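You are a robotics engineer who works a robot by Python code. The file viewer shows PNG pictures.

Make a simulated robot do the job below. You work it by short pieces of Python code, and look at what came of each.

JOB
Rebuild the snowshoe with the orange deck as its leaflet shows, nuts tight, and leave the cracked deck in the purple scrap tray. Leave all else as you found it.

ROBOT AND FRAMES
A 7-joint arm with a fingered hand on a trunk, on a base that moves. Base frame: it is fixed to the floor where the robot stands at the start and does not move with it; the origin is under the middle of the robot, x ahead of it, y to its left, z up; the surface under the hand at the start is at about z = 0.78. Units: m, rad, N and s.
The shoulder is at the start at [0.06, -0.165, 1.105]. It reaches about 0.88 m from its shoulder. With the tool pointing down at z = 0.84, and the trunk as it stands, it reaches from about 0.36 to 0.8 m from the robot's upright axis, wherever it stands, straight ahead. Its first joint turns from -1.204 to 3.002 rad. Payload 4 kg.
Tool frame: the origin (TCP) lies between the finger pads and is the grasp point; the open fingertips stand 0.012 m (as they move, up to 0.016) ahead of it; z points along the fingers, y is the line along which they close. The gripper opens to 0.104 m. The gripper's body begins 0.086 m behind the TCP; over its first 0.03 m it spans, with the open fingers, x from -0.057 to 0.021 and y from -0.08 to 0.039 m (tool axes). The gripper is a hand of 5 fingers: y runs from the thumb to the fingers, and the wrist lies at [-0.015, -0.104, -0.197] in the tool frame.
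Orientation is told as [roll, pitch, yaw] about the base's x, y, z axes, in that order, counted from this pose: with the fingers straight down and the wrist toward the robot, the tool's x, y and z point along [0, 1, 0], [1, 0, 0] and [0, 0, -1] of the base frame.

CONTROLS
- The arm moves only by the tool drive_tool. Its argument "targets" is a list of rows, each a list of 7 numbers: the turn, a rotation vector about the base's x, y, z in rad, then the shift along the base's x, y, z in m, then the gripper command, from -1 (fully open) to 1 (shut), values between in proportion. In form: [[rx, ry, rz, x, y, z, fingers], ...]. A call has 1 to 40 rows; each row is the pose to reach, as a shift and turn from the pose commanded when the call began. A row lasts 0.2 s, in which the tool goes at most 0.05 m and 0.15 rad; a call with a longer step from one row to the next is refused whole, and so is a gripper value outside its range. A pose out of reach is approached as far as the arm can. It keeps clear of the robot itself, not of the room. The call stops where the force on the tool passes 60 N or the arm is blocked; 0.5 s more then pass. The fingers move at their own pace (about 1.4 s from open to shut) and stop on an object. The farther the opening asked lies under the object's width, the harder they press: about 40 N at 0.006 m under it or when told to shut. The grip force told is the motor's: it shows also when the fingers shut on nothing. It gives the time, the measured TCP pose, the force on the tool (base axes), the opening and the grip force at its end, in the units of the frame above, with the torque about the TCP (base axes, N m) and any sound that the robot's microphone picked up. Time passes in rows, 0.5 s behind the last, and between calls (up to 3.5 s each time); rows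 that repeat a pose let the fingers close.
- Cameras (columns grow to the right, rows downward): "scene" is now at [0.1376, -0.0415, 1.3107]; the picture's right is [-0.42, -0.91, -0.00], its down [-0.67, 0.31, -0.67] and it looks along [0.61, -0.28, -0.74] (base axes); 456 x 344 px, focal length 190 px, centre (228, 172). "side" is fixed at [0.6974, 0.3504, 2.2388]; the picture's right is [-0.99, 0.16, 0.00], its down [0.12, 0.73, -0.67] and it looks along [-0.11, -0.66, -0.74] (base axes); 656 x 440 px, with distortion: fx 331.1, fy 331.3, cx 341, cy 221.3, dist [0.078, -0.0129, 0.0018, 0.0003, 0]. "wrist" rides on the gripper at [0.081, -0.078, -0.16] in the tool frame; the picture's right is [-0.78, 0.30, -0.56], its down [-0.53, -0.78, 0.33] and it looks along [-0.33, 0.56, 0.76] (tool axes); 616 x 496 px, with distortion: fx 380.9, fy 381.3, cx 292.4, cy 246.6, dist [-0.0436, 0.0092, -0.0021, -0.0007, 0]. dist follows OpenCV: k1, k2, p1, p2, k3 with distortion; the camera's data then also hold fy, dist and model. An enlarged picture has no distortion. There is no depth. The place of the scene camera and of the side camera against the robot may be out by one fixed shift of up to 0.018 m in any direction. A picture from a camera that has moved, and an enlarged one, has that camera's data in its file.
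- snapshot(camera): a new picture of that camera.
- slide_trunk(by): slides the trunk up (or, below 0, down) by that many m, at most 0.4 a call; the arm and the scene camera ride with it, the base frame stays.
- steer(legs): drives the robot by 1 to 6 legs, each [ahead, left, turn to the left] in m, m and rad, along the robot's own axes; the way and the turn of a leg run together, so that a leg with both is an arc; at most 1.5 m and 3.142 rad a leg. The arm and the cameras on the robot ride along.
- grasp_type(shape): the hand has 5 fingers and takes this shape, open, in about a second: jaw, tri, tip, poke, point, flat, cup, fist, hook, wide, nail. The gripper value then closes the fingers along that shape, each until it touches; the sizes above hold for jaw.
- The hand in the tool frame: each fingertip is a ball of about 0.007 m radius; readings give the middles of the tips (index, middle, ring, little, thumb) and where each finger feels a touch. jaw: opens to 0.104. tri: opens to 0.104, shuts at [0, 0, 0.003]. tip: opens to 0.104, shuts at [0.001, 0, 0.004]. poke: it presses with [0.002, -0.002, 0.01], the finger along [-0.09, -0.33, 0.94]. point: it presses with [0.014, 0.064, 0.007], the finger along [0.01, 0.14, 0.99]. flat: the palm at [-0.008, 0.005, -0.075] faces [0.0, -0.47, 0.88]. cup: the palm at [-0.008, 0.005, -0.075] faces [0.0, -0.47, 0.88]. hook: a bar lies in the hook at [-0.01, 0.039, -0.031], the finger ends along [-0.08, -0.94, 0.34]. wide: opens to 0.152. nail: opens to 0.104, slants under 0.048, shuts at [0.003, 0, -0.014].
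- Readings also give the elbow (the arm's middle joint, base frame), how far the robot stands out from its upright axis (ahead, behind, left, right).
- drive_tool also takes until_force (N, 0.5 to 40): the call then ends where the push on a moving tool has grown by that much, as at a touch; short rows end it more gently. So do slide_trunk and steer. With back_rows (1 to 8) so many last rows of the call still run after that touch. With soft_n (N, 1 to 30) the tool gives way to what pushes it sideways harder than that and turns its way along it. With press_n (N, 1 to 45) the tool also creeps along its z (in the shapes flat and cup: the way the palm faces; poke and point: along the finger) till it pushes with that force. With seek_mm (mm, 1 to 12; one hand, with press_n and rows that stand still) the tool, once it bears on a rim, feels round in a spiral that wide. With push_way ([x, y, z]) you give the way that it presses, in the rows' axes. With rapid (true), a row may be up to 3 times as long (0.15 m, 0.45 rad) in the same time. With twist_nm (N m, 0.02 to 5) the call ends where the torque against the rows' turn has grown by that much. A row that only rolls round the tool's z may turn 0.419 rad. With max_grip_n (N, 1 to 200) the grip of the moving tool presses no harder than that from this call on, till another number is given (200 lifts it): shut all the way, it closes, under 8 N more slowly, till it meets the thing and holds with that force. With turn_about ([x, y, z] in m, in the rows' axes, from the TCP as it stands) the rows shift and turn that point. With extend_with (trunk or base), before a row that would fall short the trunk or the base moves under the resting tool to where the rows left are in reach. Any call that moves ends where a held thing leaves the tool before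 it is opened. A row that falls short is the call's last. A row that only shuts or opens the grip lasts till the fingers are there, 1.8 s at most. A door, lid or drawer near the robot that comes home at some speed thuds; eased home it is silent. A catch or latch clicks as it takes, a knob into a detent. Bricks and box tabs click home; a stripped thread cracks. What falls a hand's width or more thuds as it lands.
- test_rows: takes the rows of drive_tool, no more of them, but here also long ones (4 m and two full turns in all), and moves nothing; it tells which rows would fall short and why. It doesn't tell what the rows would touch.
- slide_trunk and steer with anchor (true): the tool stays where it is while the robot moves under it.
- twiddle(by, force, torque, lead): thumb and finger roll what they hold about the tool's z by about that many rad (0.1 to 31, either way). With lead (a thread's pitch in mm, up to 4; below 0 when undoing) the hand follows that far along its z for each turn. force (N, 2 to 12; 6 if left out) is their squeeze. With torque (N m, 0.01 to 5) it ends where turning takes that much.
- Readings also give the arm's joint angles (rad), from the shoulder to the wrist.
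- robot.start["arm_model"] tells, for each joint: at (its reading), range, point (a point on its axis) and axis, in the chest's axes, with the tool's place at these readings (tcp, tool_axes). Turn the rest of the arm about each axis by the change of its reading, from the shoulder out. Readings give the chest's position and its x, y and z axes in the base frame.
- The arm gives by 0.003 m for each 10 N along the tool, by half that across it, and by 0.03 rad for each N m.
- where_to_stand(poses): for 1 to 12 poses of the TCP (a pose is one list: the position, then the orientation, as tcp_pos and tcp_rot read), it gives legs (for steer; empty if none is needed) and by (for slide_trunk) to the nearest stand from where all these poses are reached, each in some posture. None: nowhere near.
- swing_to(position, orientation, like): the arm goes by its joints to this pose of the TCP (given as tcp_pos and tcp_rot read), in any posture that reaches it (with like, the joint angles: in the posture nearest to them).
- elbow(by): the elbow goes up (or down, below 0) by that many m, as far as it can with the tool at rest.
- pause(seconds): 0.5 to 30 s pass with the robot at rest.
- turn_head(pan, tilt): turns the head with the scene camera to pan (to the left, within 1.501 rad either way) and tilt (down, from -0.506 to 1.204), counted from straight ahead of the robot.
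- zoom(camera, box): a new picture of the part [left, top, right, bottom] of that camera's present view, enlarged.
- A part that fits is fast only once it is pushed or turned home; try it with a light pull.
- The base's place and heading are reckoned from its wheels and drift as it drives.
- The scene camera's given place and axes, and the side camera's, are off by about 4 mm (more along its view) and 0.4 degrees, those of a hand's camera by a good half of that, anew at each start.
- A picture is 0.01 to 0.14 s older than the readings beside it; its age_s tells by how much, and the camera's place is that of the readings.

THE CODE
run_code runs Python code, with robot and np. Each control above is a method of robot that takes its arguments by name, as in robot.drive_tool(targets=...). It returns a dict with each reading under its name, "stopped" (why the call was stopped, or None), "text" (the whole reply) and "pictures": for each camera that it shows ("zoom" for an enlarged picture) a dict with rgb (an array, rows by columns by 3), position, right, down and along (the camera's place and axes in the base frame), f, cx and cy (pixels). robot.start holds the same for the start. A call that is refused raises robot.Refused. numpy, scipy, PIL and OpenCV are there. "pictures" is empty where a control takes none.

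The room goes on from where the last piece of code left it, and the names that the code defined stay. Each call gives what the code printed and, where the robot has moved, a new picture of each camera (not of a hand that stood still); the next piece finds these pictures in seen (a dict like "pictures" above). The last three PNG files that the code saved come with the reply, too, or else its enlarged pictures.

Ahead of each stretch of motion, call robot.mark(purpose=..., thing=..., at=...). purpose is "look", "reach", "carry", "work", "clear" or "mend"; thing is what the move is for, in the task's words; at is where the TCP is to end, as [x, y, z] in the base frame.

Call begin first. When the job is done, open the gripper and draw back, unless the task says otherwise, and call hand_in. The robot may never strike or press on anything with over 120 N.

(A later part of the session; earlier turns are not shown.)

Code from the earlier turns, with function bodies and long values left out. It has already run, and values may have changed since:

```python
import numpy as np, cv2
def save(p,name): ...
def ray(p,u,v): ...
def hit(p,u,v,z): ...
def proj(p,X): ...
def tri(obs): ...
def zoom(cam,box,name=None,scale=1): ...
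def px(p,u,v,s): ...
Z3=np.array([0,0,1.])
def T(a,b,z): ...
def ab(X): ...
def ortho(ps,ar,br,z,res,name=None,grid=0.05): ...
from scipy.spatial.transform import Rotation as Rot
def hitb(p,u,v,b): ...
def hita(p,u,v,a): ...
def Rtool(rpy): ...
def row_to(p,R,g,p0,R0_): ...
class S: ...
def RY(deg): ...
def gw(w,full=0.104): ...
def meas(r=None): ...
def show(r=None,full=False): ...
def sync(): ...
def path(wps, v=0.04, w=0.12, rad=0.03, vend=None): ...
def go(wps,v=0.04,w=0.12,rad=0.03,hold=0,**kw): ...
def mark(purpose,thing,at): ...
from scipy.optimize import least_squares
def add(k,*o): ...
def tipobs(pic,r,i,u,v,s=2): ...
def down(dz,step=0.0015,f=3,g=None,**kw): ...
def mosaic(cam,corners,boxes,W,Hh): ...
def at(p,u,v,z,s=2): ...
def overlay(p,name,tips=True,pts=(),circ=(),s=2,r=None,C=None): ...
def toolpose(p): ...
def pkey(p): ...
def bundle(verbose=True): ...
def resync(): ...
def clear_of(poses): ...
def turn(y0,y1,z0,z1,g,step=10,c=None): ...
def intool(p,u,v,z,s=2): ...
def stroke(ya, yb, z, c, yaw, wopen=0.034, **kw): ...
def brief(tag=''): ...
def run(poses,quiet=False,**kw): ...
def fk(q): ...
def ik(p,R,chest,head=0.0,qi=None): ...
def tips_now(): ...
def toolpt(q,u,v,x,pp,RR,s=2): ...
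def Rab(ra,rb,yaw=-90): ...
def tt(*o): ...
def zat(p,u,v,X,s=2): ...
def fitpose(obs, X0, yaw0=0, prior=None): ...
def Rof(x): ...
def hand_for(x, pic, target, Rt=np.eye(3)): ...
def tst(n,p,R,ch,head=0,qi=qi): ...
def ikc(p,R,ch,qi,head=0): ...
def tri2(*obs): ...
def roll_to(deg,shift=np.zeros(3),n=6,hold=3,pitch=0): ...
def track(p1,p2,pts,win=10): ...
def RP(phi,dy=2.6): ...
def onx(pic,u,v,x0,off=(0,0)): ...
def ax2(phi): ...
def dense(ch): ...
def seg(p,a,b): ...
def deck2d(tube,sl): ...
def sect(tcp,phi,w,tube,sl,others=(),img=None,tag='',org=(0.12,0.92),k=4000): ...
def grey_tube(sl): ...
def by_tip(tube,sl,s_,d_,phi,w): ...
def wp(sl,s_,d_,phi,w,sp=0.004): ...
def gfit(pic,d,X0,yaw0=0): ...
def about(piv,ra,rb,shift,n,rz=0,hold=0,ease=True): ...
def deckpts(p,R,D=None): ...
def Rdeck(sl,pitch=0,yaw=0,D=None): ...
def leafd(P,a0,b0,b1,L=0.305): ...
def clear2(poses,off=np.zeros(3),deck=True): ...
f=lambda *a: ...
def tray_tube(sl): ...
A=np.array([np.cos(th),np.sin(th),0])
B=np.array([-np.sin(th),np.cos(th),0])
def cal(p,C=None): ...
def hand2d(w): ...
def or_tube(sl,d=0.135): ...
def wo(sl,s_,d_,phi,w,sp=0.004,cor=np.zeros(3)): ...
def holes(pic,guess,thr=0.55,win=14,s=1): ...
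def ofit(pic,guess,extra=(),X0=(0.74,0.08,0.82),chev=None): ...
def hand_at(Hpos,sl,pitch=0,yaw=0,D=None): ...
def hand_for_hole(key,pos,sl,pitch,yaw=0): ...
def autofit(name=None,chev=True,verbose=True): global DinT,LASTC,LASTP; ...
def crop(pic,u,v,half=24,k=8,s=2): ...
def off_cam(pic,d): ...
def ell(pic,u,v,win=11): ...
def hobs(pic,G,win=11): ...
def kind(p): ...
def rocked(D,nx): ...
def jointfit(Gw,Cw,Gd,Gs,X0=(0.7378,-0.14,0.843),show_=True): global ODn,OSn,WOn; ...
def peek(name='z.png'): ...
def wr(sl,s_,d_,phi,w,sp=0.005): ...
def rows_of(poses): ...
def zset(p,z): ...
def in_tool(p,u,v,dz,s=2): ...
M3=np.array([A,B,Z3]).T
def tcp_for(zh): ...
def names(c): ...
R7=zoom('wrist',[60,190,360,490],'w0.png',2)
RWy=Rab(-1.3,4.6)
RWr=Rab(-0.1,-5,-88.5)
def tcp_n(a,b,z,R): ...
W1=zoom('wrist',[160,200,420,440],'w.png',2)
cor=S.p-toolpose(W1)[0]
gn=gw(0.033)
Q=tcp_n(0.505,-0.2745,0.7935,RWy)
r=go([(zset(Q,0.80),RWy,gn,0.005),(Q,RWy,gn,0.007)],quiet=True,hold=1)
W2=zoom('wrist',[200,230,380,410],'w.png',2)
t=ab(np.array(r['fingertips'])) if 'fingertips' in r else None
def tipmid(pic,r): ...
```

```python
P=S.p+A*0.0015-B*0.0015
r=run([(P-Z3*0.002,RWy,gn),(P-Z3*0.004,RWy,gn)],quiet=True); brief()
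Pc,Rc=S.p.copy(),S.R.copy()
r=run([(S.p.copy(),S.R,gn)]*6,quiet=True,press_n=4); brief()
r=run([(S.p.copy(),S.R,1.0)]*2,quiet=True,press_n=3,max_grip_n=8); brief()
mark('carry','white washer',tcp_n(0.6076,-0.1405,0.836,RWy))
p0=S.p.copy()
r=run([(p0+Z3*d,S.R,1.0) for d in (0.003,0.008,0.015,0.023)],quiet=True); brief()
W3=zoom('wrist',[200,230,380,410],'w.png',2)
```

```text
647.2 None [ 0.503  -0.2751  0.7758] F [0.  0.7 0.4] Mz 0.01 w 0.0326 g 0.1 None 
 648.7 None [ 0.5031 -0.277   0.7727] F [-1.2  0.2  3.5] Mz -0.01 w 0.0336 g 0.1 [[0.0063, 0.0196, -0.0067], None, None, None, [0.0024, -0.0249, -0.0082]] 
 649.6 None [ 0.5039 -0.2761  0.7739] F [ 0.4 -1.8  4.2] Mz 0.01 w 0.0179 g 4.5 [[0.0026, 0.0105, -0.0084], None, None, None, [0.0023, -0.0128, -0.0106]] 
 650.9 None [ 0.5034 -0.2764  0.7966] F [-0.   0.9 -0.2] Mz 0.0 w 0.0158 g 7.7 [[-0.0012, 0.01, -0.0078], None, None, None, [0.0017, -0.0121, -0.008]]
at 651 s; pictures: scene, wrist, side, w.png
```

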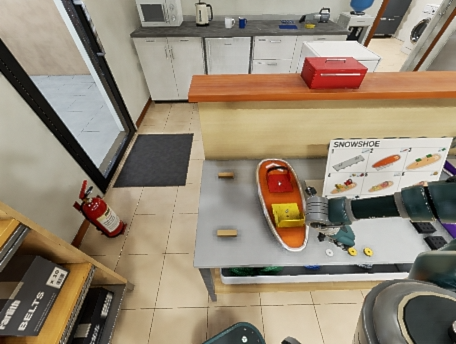

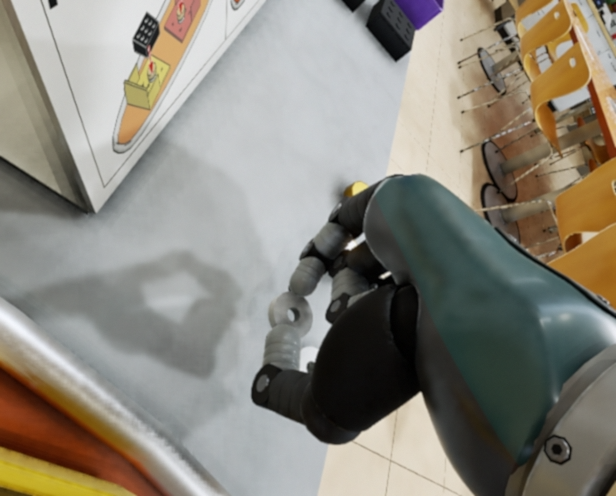

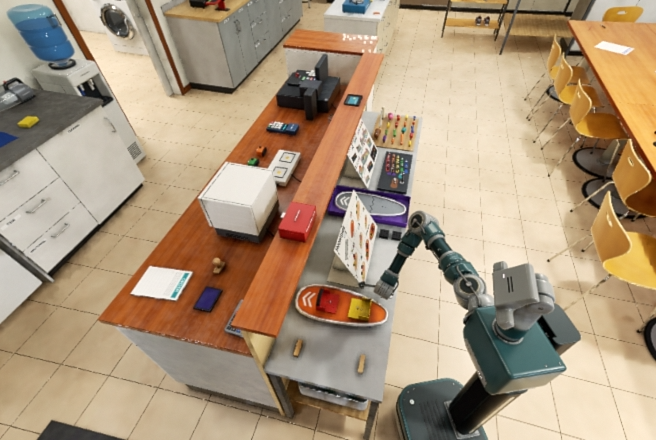

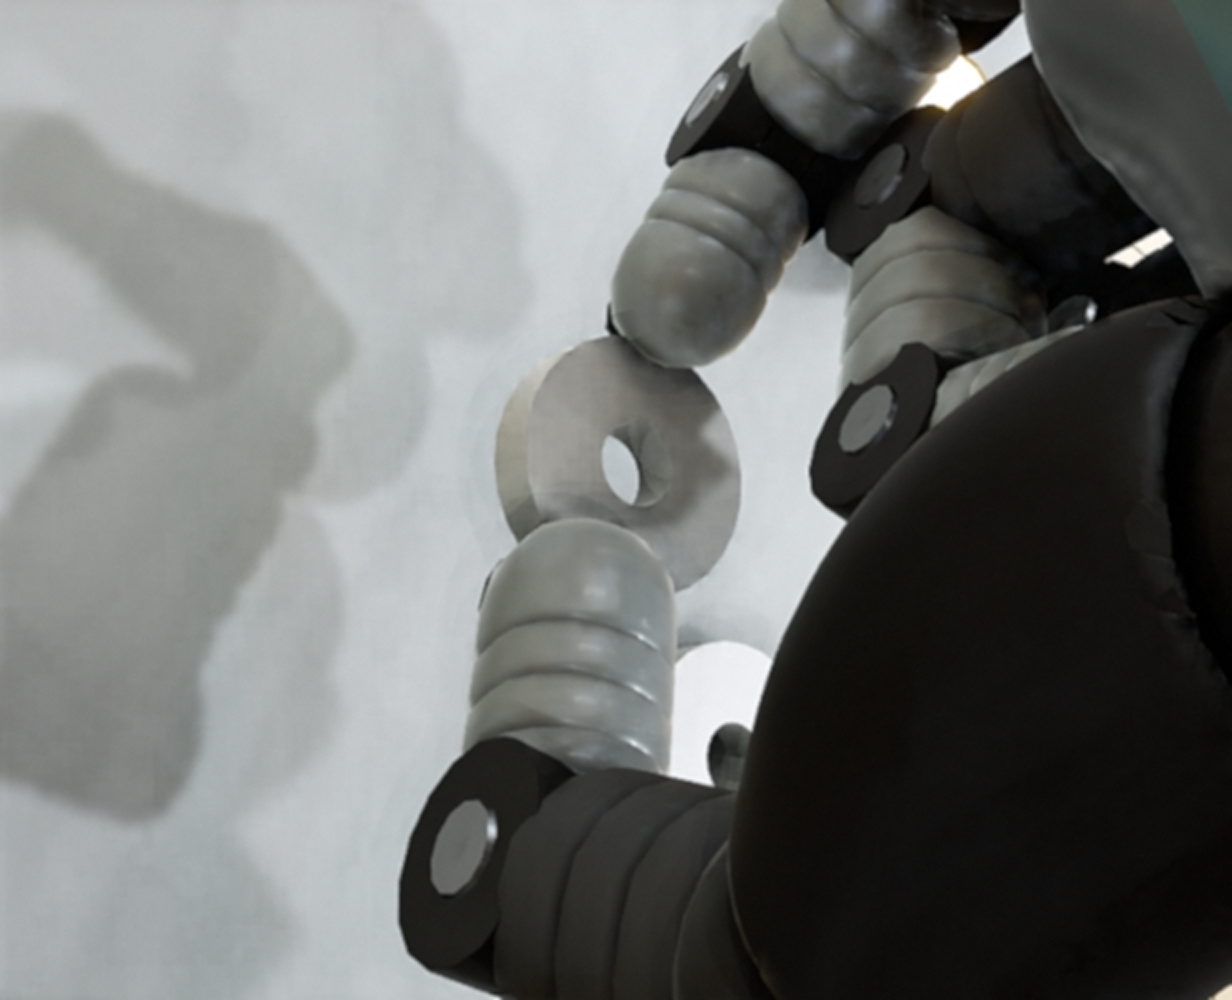

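```python
def circfit(pic,groups,X0,s=2,w_t=0.0):
    # groups: (radius, dz, [(u,v)...]); returns centre (abz), tilt
    q=cal(pic); C=np.array(q['position']); 
    def ray(u,v):
        _,uu,vv=px(pic,u,v,s); X=hit(q,uu,vv,0.7); d=X-C; return d/np.linalg.norm(d)
    G=[(r_,dz,[ray(*p_) for p_ in P_]) for r_,dz,P_ in groups]
    def res(x):
        Rm=Rot.from_rotvec(x[3]*A+x[4]*B).as_matrix(); n=Rm@Z3; c=M3@x[:3]; o=[]
        for r_,dz,ds in G:
            cc=c+n*dz
            for d in ds:
                X=C+d*((cc-C)@n)/(d@n); o.append((np.linalg.norm(X-cc)-r_)*1000)
        return np.r_[o,w_t*x[3:]]
    s_=least_squares(res,np.r_[X0,0,0],x_scale=[.001,.001,.001,.05,.05])
    print('centre',np.round(s_.x[:3],4),'tilt',np.round(np.degrees(s_.x[3:]),1),'rms',np.round(np.sqrt(np.mean(s_.fun**2)),3),'rel TCP',np.round(s_.x[:3]-ab(toolpose(pic)[0]),4))
    return s_.x
x=circfit(W2,[(0.0115,0,[(490,410),(505,340),(570,306),(640,335),(693,440),(680,515),(605,565),(520,510)]),(0.0115,-0.005,[(461,420),(480,505),(475,360)]),(0.0035,0,[(563,425),(590,391),(627,437),(600,473)])],[0.505,-0.274,0.7865])
x=circfit(W3,[(0.0115,0,[(527,440),(545,375),(610,336),(715,395),(741,470),(725,548),(683,588),(535,500)]),(0.0115,-0.005,[(495,455),(505,520),(512,395)]),(0.0035,0,[(602,455),(630,421),(667,468),(640,506)])],[0.505,-0.274,0.81])
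```

```text
centre [ 0.5053 -0.2748  0.7865] tilt [2.3 0.7] rms 0.201 rel TCP [ 0.0044 -0.0013  0.0068]
centre [ 0.5052 -0.2755  0.8075] tilt [-1.   3.6] rms 0.124 rel TCP [0.0016 0.001  0.0104]
at 651 s; pictures: none, as the robot has not moved
```

```python
Q=T(0.6076-0.0016,-0.1405-0.001,0.858); Rw=S.R.copy()
r=go([(T(0.508,-0.265,0.862),Rw,1.0,0.025),(T(0.58,-0.175,0.87),Rw,1.0,0.03),(Q,Rw,1.0,0.015)],quiet=True,hold=1); brief()
W4=zoom('wrist',[200,230,380,410],'w.png',2)
```

```text
653.6 None [ 0.6058 -0.1408  0.8573] F [-0.6 -0.4  0.2] Mz 0.04 w 0.0149 g 8.4 [[-0.0011, 0.0097, -0.0073], None, None, None, [0.0011, -0.0128, -0.0063]]
at 654 s; pictures: scene, wrist, side, w.png
```

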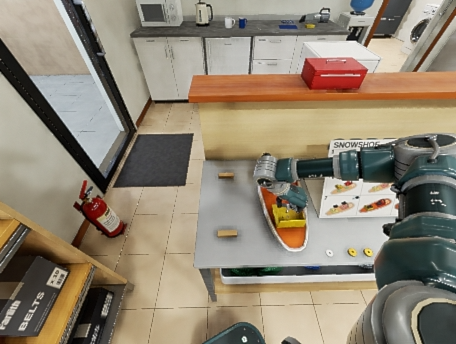

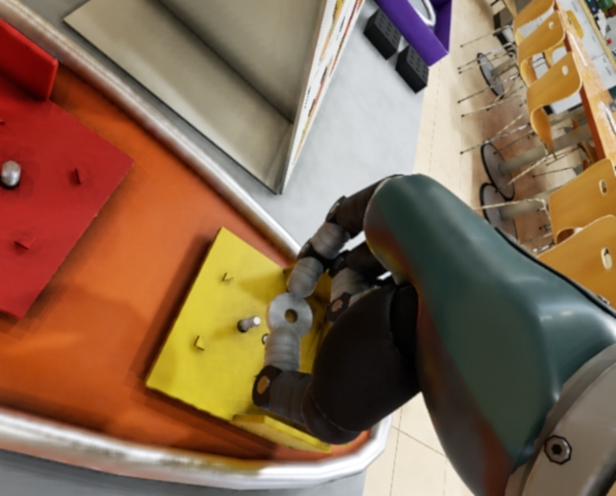

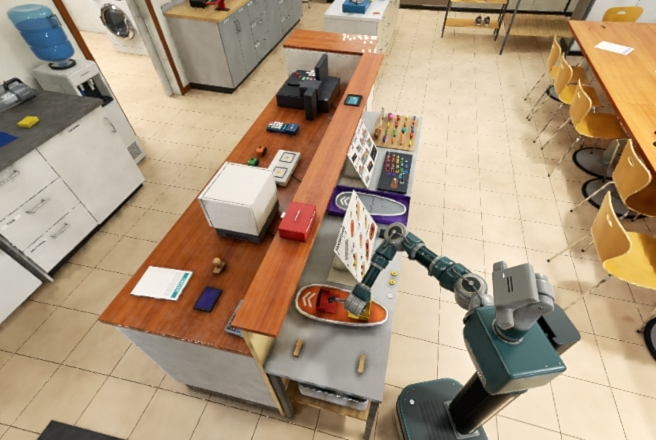

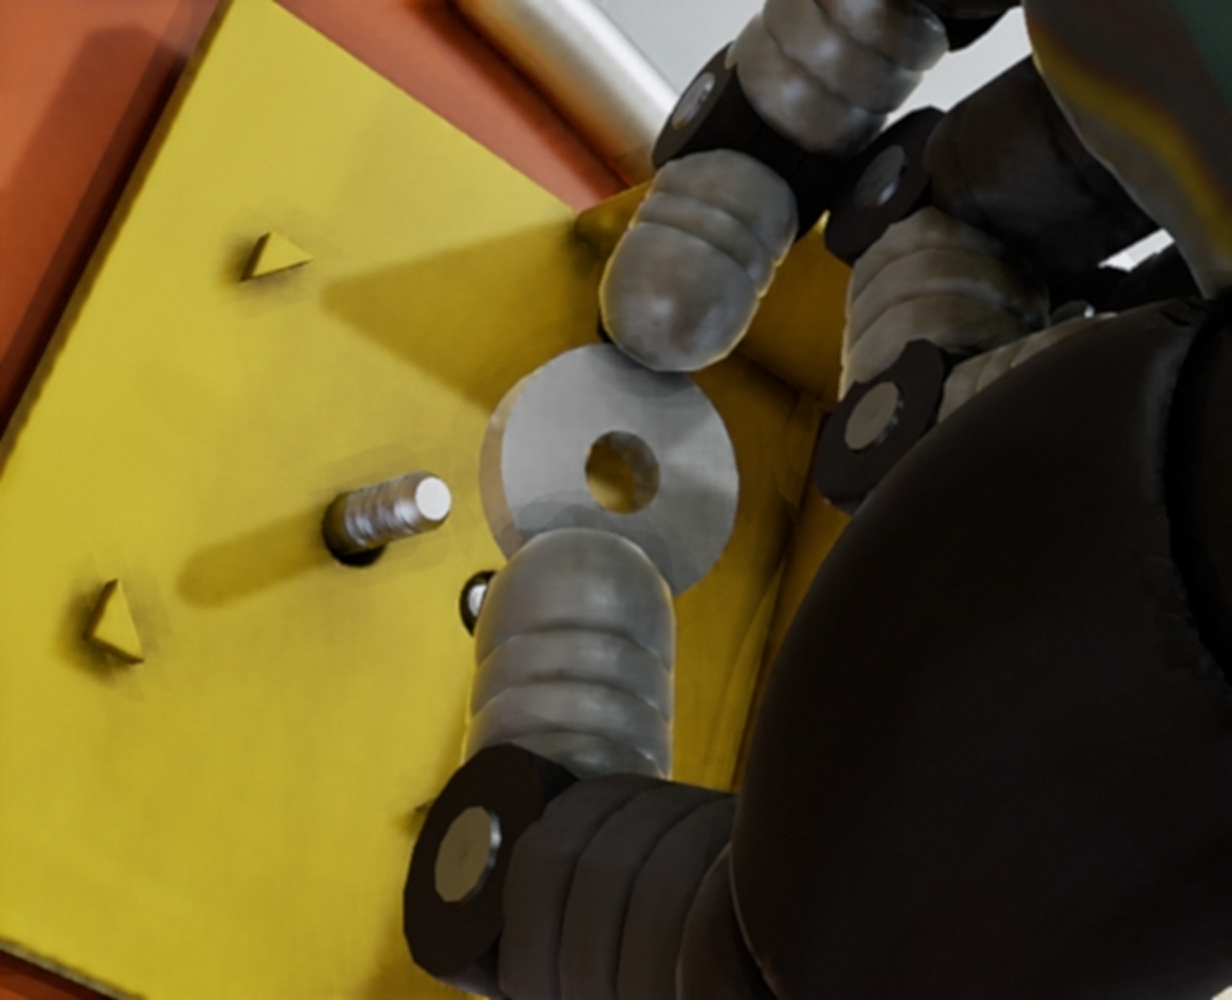

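```python
x=circfit(W4,[(0.0115,0,[(501,455),(520,390),(560,354),(600,344),(700,386),(730,435),(739,490),(720,560),(680,595),(520,530)]),(0.0115,-0.005,[(479,470),(490,530),(495,410)]),(0.0035,0,[(584,465),(618,430),(660,475),(626,513)])],[0.607,-0.14,0.868])
print('stud',f(W4,433,497,0.8385),'base',f(W4,357,528,0.8237),np.round(ab(S.p-toolpose(W4)[0]),4))
```

```text
centre [ 0.6069 -0.1389  0.8682] tilt [-2.4 12.7] rms 0.089 rel TCP [0.0031 0.0028 0.0111]
stud [ 0.6079 -0.1413  0.8385] base [ 0.6071 -0.1409  0.8237] [0.0022 0.0002 0.0009]
at 654 s; pictures: none, as the robot has not moved
```

```python
Q=S.p+A*0.002-B*0.002
r=run([(zset(S.p+A*0.0012-B*0.0012,0.854),Rw,1.0)]+[(zset(Q,z),Rw,1.0) for z in (0.846,0.839,0.835,0.8325,0.8305)],quiet=True); brief()
W5=zoom('wrist',[200,230,380,410],'w.png',2)
```

```text
655.2 None [ 0.6076 -0.1432  0.8296] F [ 1.1 -0.2  0.5] Mz 0.03 w 0.0147 g 8.5 [[-0.0006, 0.0094, -0.0068], None, None, None, [0.0004, -0.0117, -0.006]]
at 655 s; pictures: scene, wrist, side, w.png
```

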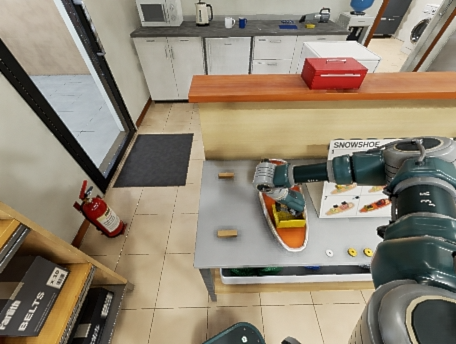

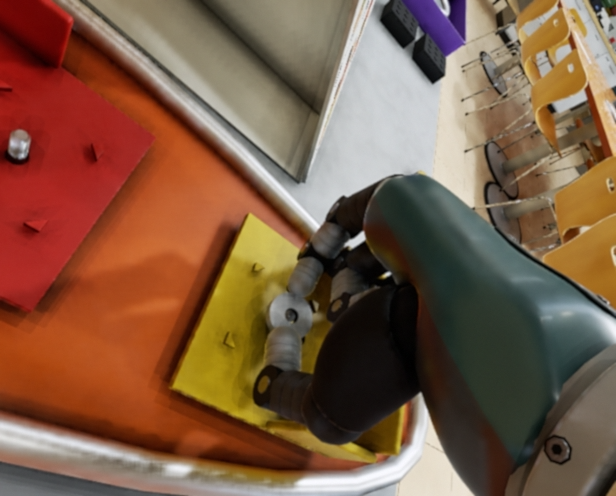

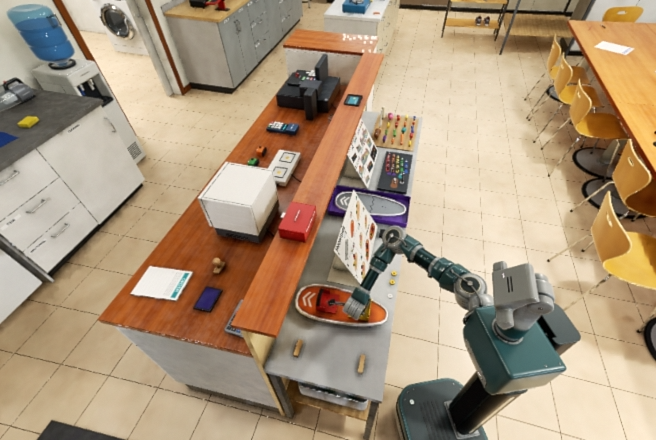

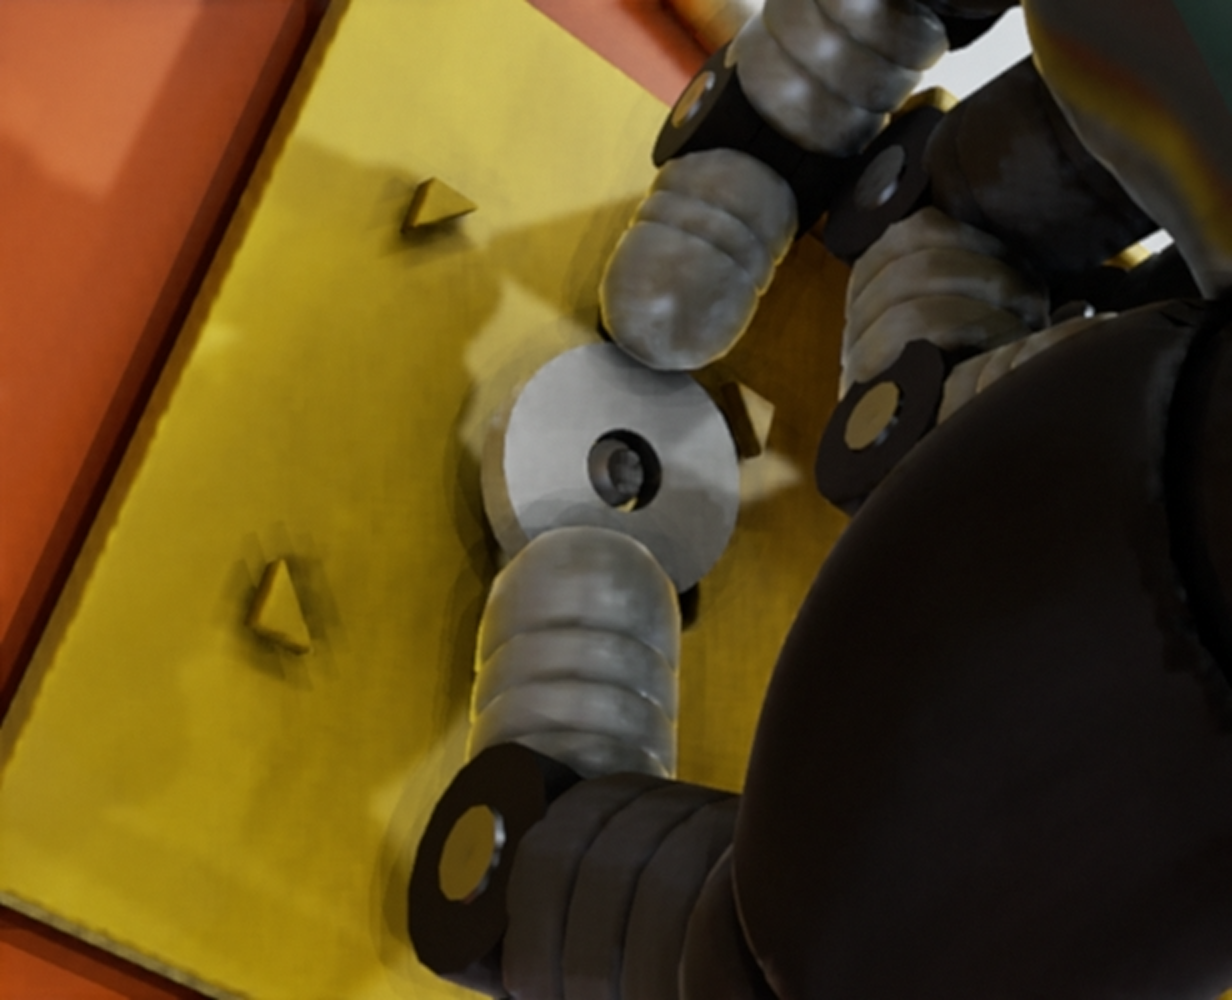

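```python
Q=S.p-A*0.0004
r=run([(zset(Q,z),Rw,1.0) for z in (0.8285,0.826,0.824,0.8225)],quiet=True,until_force=4); brief()
p=zoom('wrist',[200,230,380,410],'w0.png',1)
mark('clear','white washer',zset(Q,0.865))
r=run([(S.p.copy(),Rw,gn)]+[(zset(Q,z),Rw,gn) for z in (0.83,0.845,0.858,0.865)],quiet=True); brief()
W6=zoom('wrist',[160,230,380,430],'w.png',2)
```

```text
656.3 None [ 0.6073 -0.1434  0.8222] F [0.1 0.4 2.8] Mz 0.04 w 0.015 g 7.6 [[-0.002, 0.0104, -0.0071], None, None, None, [-0.0002, -0.0124, -0.0076]] 
 658.6 None [ 0.6074 -0.1443  0.8627] F [0.3 0.3 1.2] Mz -0.02 w 0.0333 g 0.1 None
at 659 s; pictures: scene, wrist, side, w0.png, w.png
```

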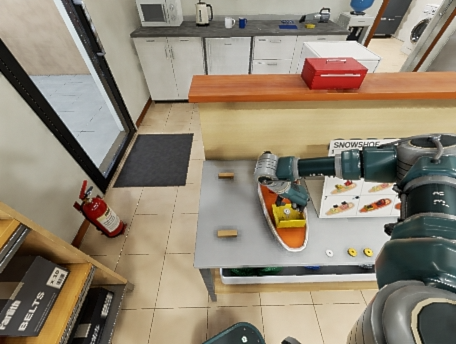

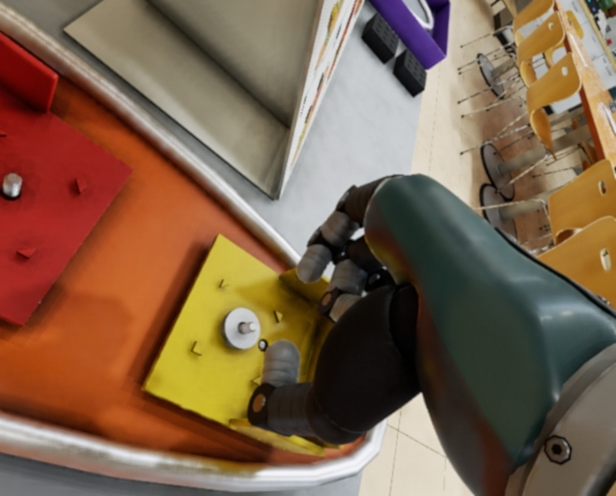

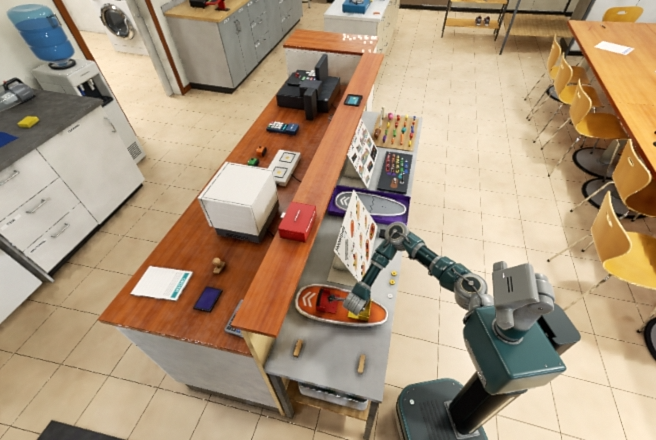

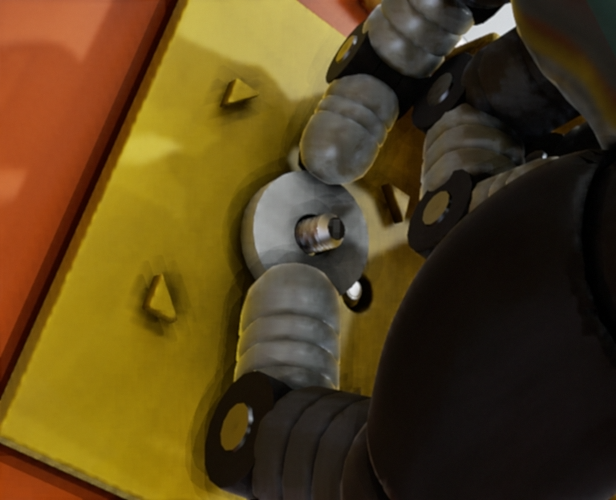

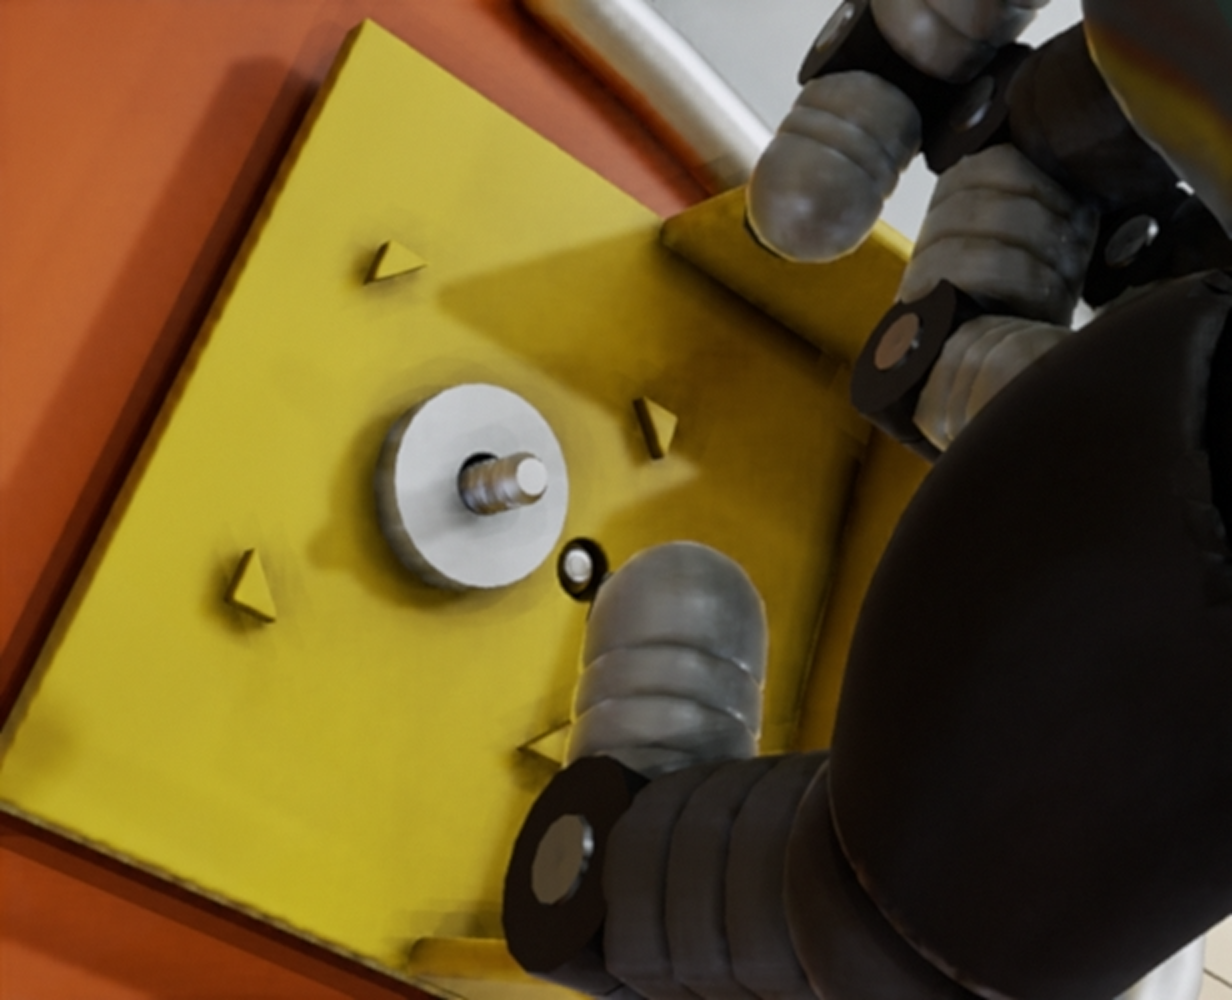

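```python
Q=tcp_n(0.4712,-0.2645,0.7935,RWr)
mark('reach','white washer',zset(Q,0.774))
r=go([(T(0.56,-0.19,0.872),Rab(-0.8,1),gn,0.035),(zset(Q,0.85),RWr,gn,0.035),(zset(Q,0.80),RWr,gn,0.025),(Q,RWr,gn,0.008)],quiet=True,hold=1); brief()
W2=zoom('wrist',[200,230,380,410],'w.png',2); print(np.round(tipmid(W2,r),4))
```

```text
661.2 None [ 0.4682 -0.2648  0.7766] F [ 1.1 -0.4  0. ] Mz 0.0 w 0.0331 g 0.0 None 
[[ 0.4688 -0.287   0.792 ]
 [ 0.4679 -0.2402  0.7926]
 [ 0.4684 -0.2636  0.7923]]
at 661 s; pictures: scene, wrist, side, w.png
```

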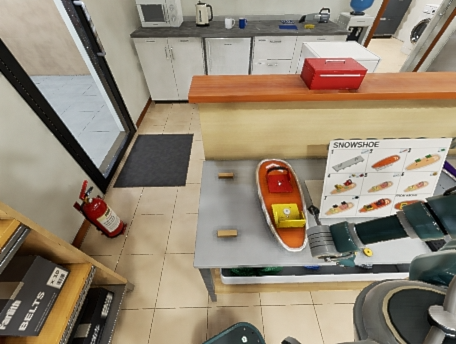

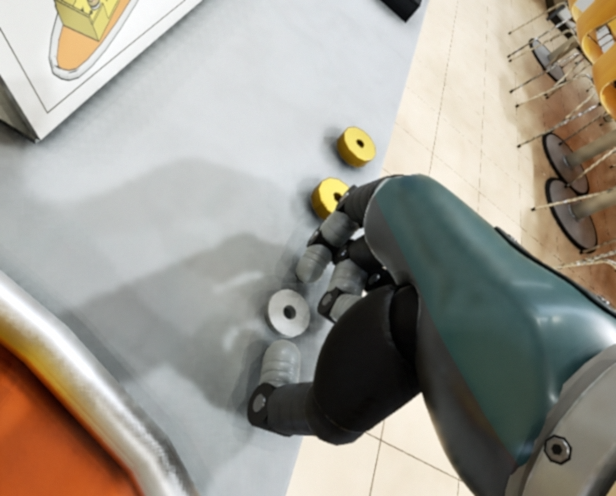

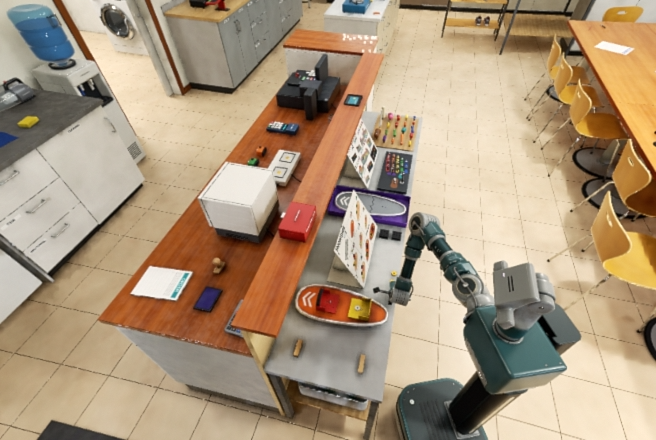

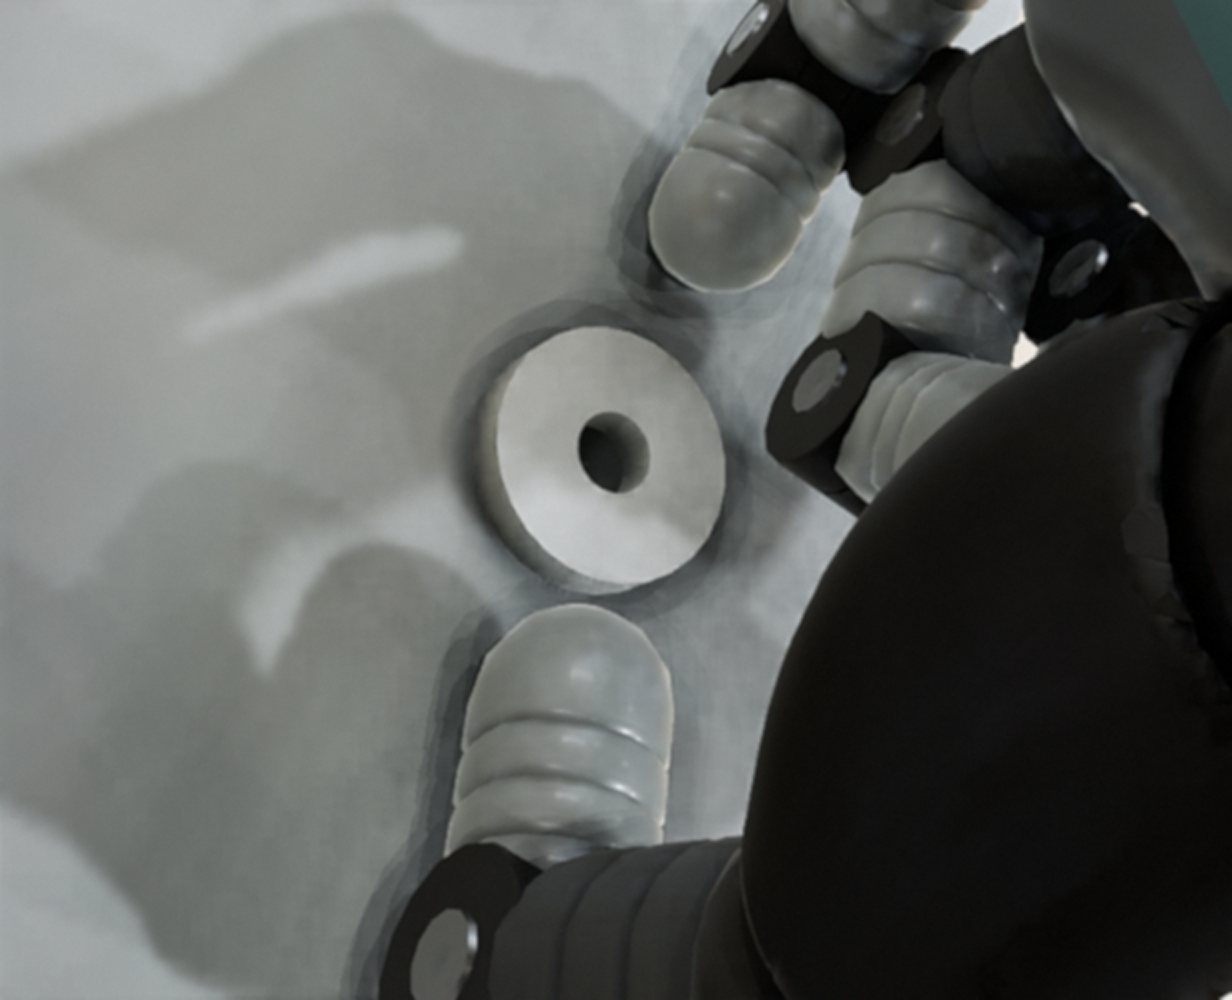

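```python
c=at(W2,614,452,0.7865); m=tipmid(W2,r)[2]; d=c-m; print(np.round(c,4),np.round(d,4))
assert np.linalg.norm(d[:2])<0.004
P=S.p+A*(d[0]-0.0004)+B*(d[1]+0.0003)
r=run([(P-Z3*0.001,RWr,gn),(P-Z3*0.0025,RWr,gn)],quiet=True); brief()
r=run([(S.p.copy(),S.R,gn)]*6,quiet=True,press_n=4); brief()
r=run([(S.p.copy(),S.R,1.0)]*2,quiet=True,press_n=3,max_grip_n=7); brief()
mark('carry','white washer',tcp_n(0.738,-0.141,0.836,RWr))
p0=S.p.copy()
r=run([(p0+Z3*d,S.R,1.0) for d in (0.003,0.008,0.015,0.023)],quiet=True); brief()
W3=zoom('wrist',[200,230,380,410],'w.png',2)
```

```text
[ 0.4686 -0.2639  0.7865] [ 0.0003 -0.0003 -0.0058]
 661.9 None [ 0.4695 -0.2645  0.7759] F [-0.1  0.6  0. ] Mz 0.03 w 0.0331 g 0.1 None 
 663.3 None [ 0.4682 -0.2643  0.7723] F [ 0.1 -0.7  5. ] Mz 0.02 w 0.0331 g 0.1 [[0.0059, 0.0194, -0.0064], None, None, None, [-0.003, -0.0269, -0.0061]] 
 664.2 None [ 0.4681 -0.2645  0.7725] F [0.5 0.1 4. ] Mz -0.01 w 0.0182 g 5.3 [[0.0013, 0.0121, -0.0079], None, None, None, [0.0017, -0.0133, -0.0118]] 
 665.7 None [ 0.4691 -0.2654  0.7949] F [-1.1  1.3 -0.5] Mz -0.01 w 0.0165 g 3.4 [[-0.0004, 0.0093, -0.0078], None, None, None, [0.0014, -0.0124, -0.0098]]
at 666 s; pictures: scene, wrist, side, w.png
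```

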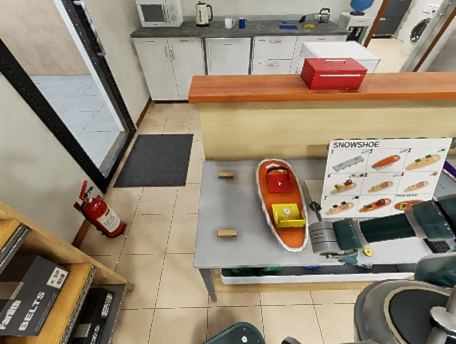

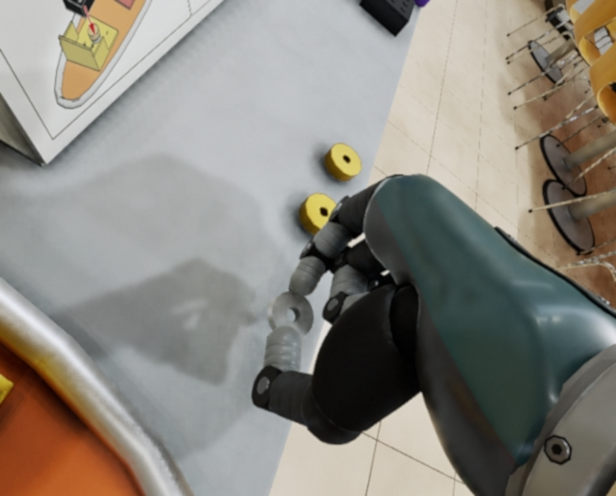

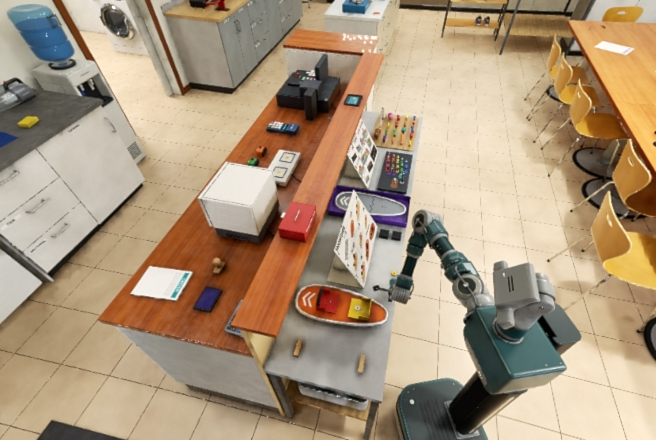

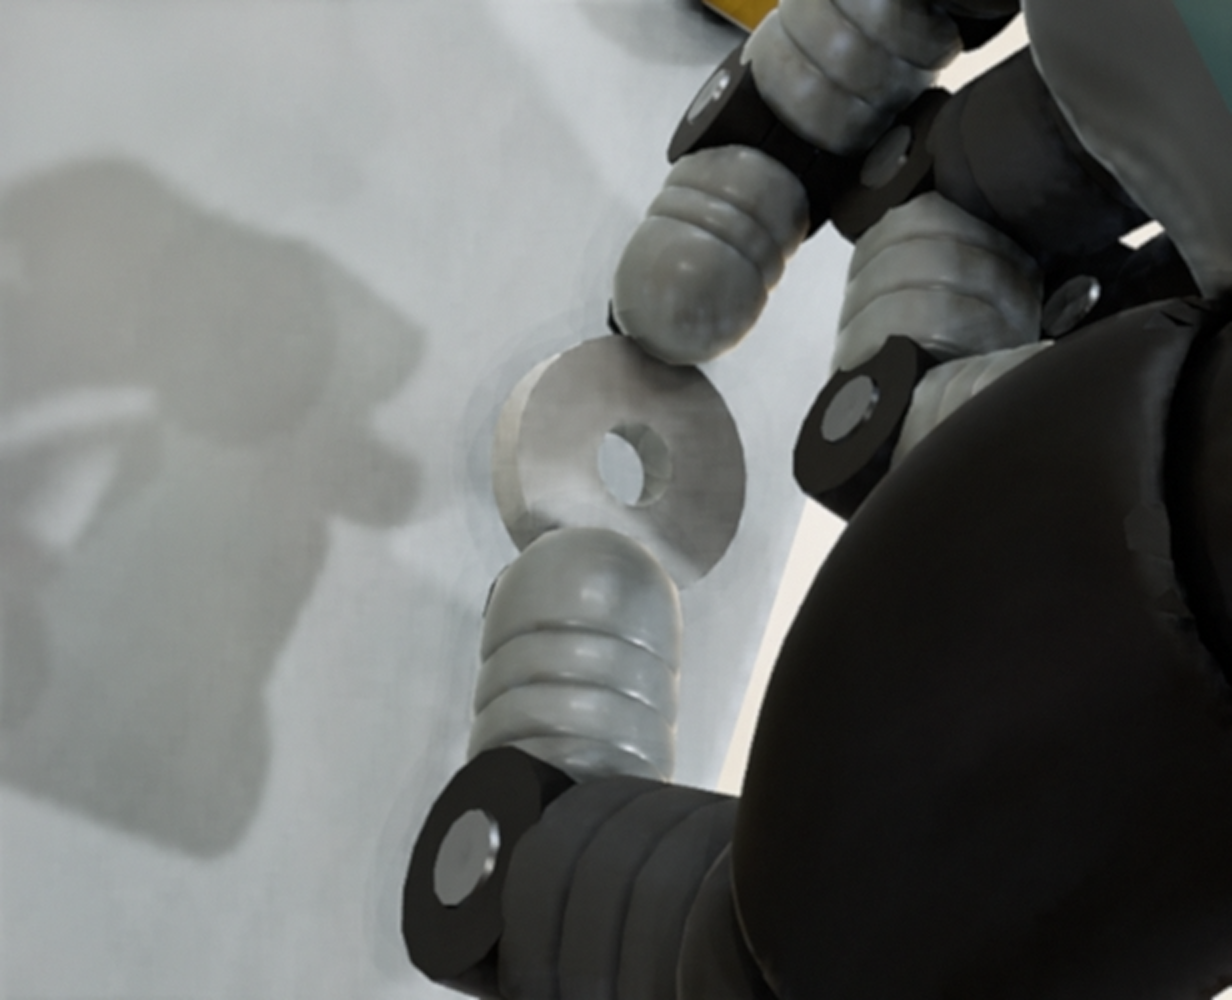

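```python
Q=T(0.738-0.0002,-0.141-0.001,0.858); Rw=S.R.copy()
r=go([(T(0.478,-0.258,0.862),Rw,1.0,0.025),(T(0.60,-0.17,0.878),Rw,1.0,0.035),(T(0.71,-0.143,0.868),Rw,1.0,0.03),(Q,Rw,1.0,0.015)],quiet=True,hold=1); brief()
W4=zoom('wrist',[200,230,380,410],'w.png',2)
```

```text
668.8 None [ 0.7407 -0.1416  0.8581] F [-0.5  0.1 -1.1] Mz -0.01 w 0.0177 g 3.2 [[0.0002, 0.01, -0.0078], None, None, None, [0.0028, -0.013, -0.008]]
at 669 s; pictures: scene, wrist, side, w.png
```

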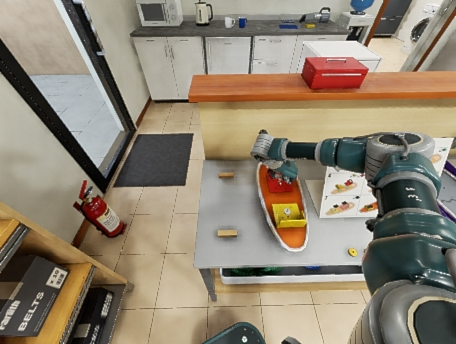

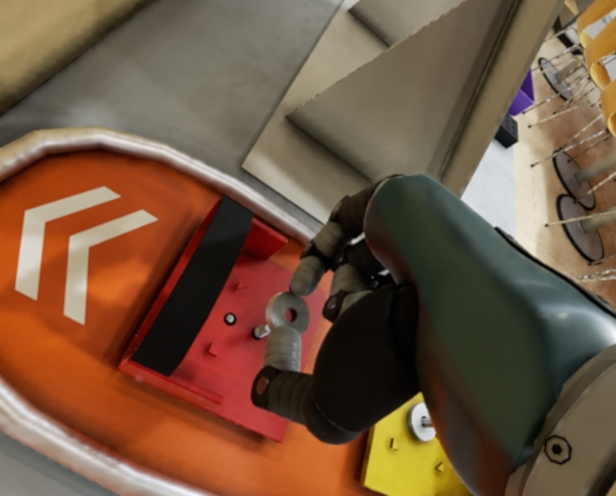

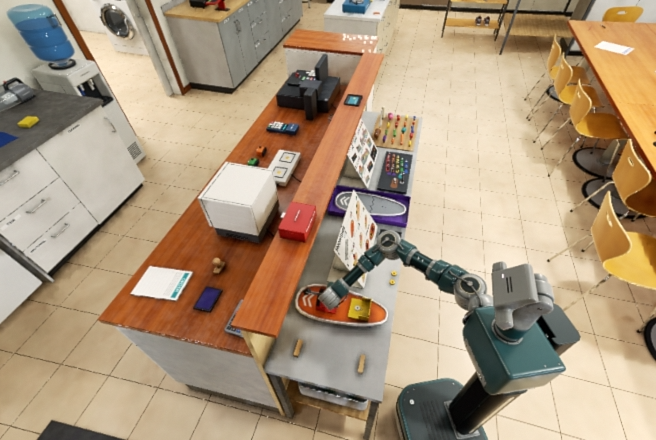

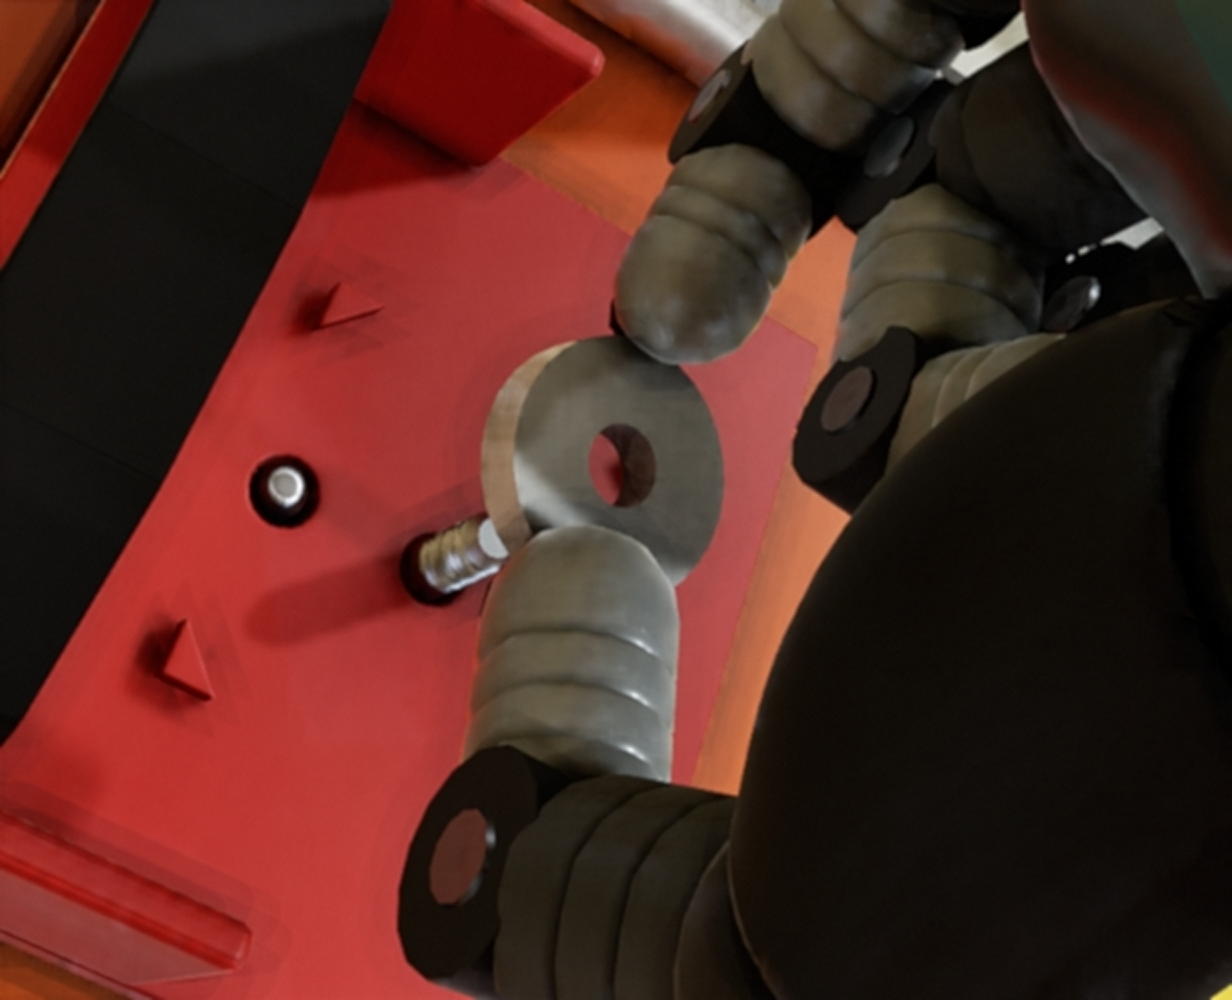

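```python
x=circfit(W4,[(0.0115,0,[(514,460),(526,395),(560,352),(610,336),(682,368),(712,415),(723,475),(708,550),(678,584),(530,530)]),(0.0115,-0.005,[(481,460),(490,520),(497,395),(535,352)]),(0.0035,0,[(588,465),(620,423),(656,467),(622,507)])],[0.74,-0.14,0.868])
print('stud',f(W4,496,538,0.8385),'base',f(W4,433,569,0.8237),'pin',f(W4,286,486,0.8227),np.round(ab(S.p-toolpose(W4)[0]),4))
```

```text
centre [ 0.7407 -0.1385  0.8696] tilt [ -2.6 -10. ] rms 0.109 rel TCP [0.0013 0.0021 0.0113]
stud [ 0.7381 -0.1401  0.8385] base [ 0.7381 -0.1399  0.8237] pin [ 0.756  -0.1403  0.8227] [-0.0016 -0.0014 -0.0003]
at 669 s; pictures: none, as the robot has not moved
```

```python
Q=S.p-A*0.0027-B*0.0012
r=run([(zset(S.p-A*0.0016-B*0.0007,0.854),Rw,1.0)]+[(zset(Q,z),Rw,1.0) for z in (0.846,0.839,0.835,0.8325,0.8305)],quiet=True); brief()
W5=zoom('wrist',[200,230,380,410],'w.png',2)
```

```text
670.3 None [ 0.7374 -0.143   0.8297] F [-0.  -0.2  1. ] Mz 0.0 w 0.0177 g 3.7 [[0.0001, 0.0095, -0.0082], None, None, None, [0.0019, -0.0139, -0.0085]]
at 670 s; pictures: scene, wrist, side, w.png
```

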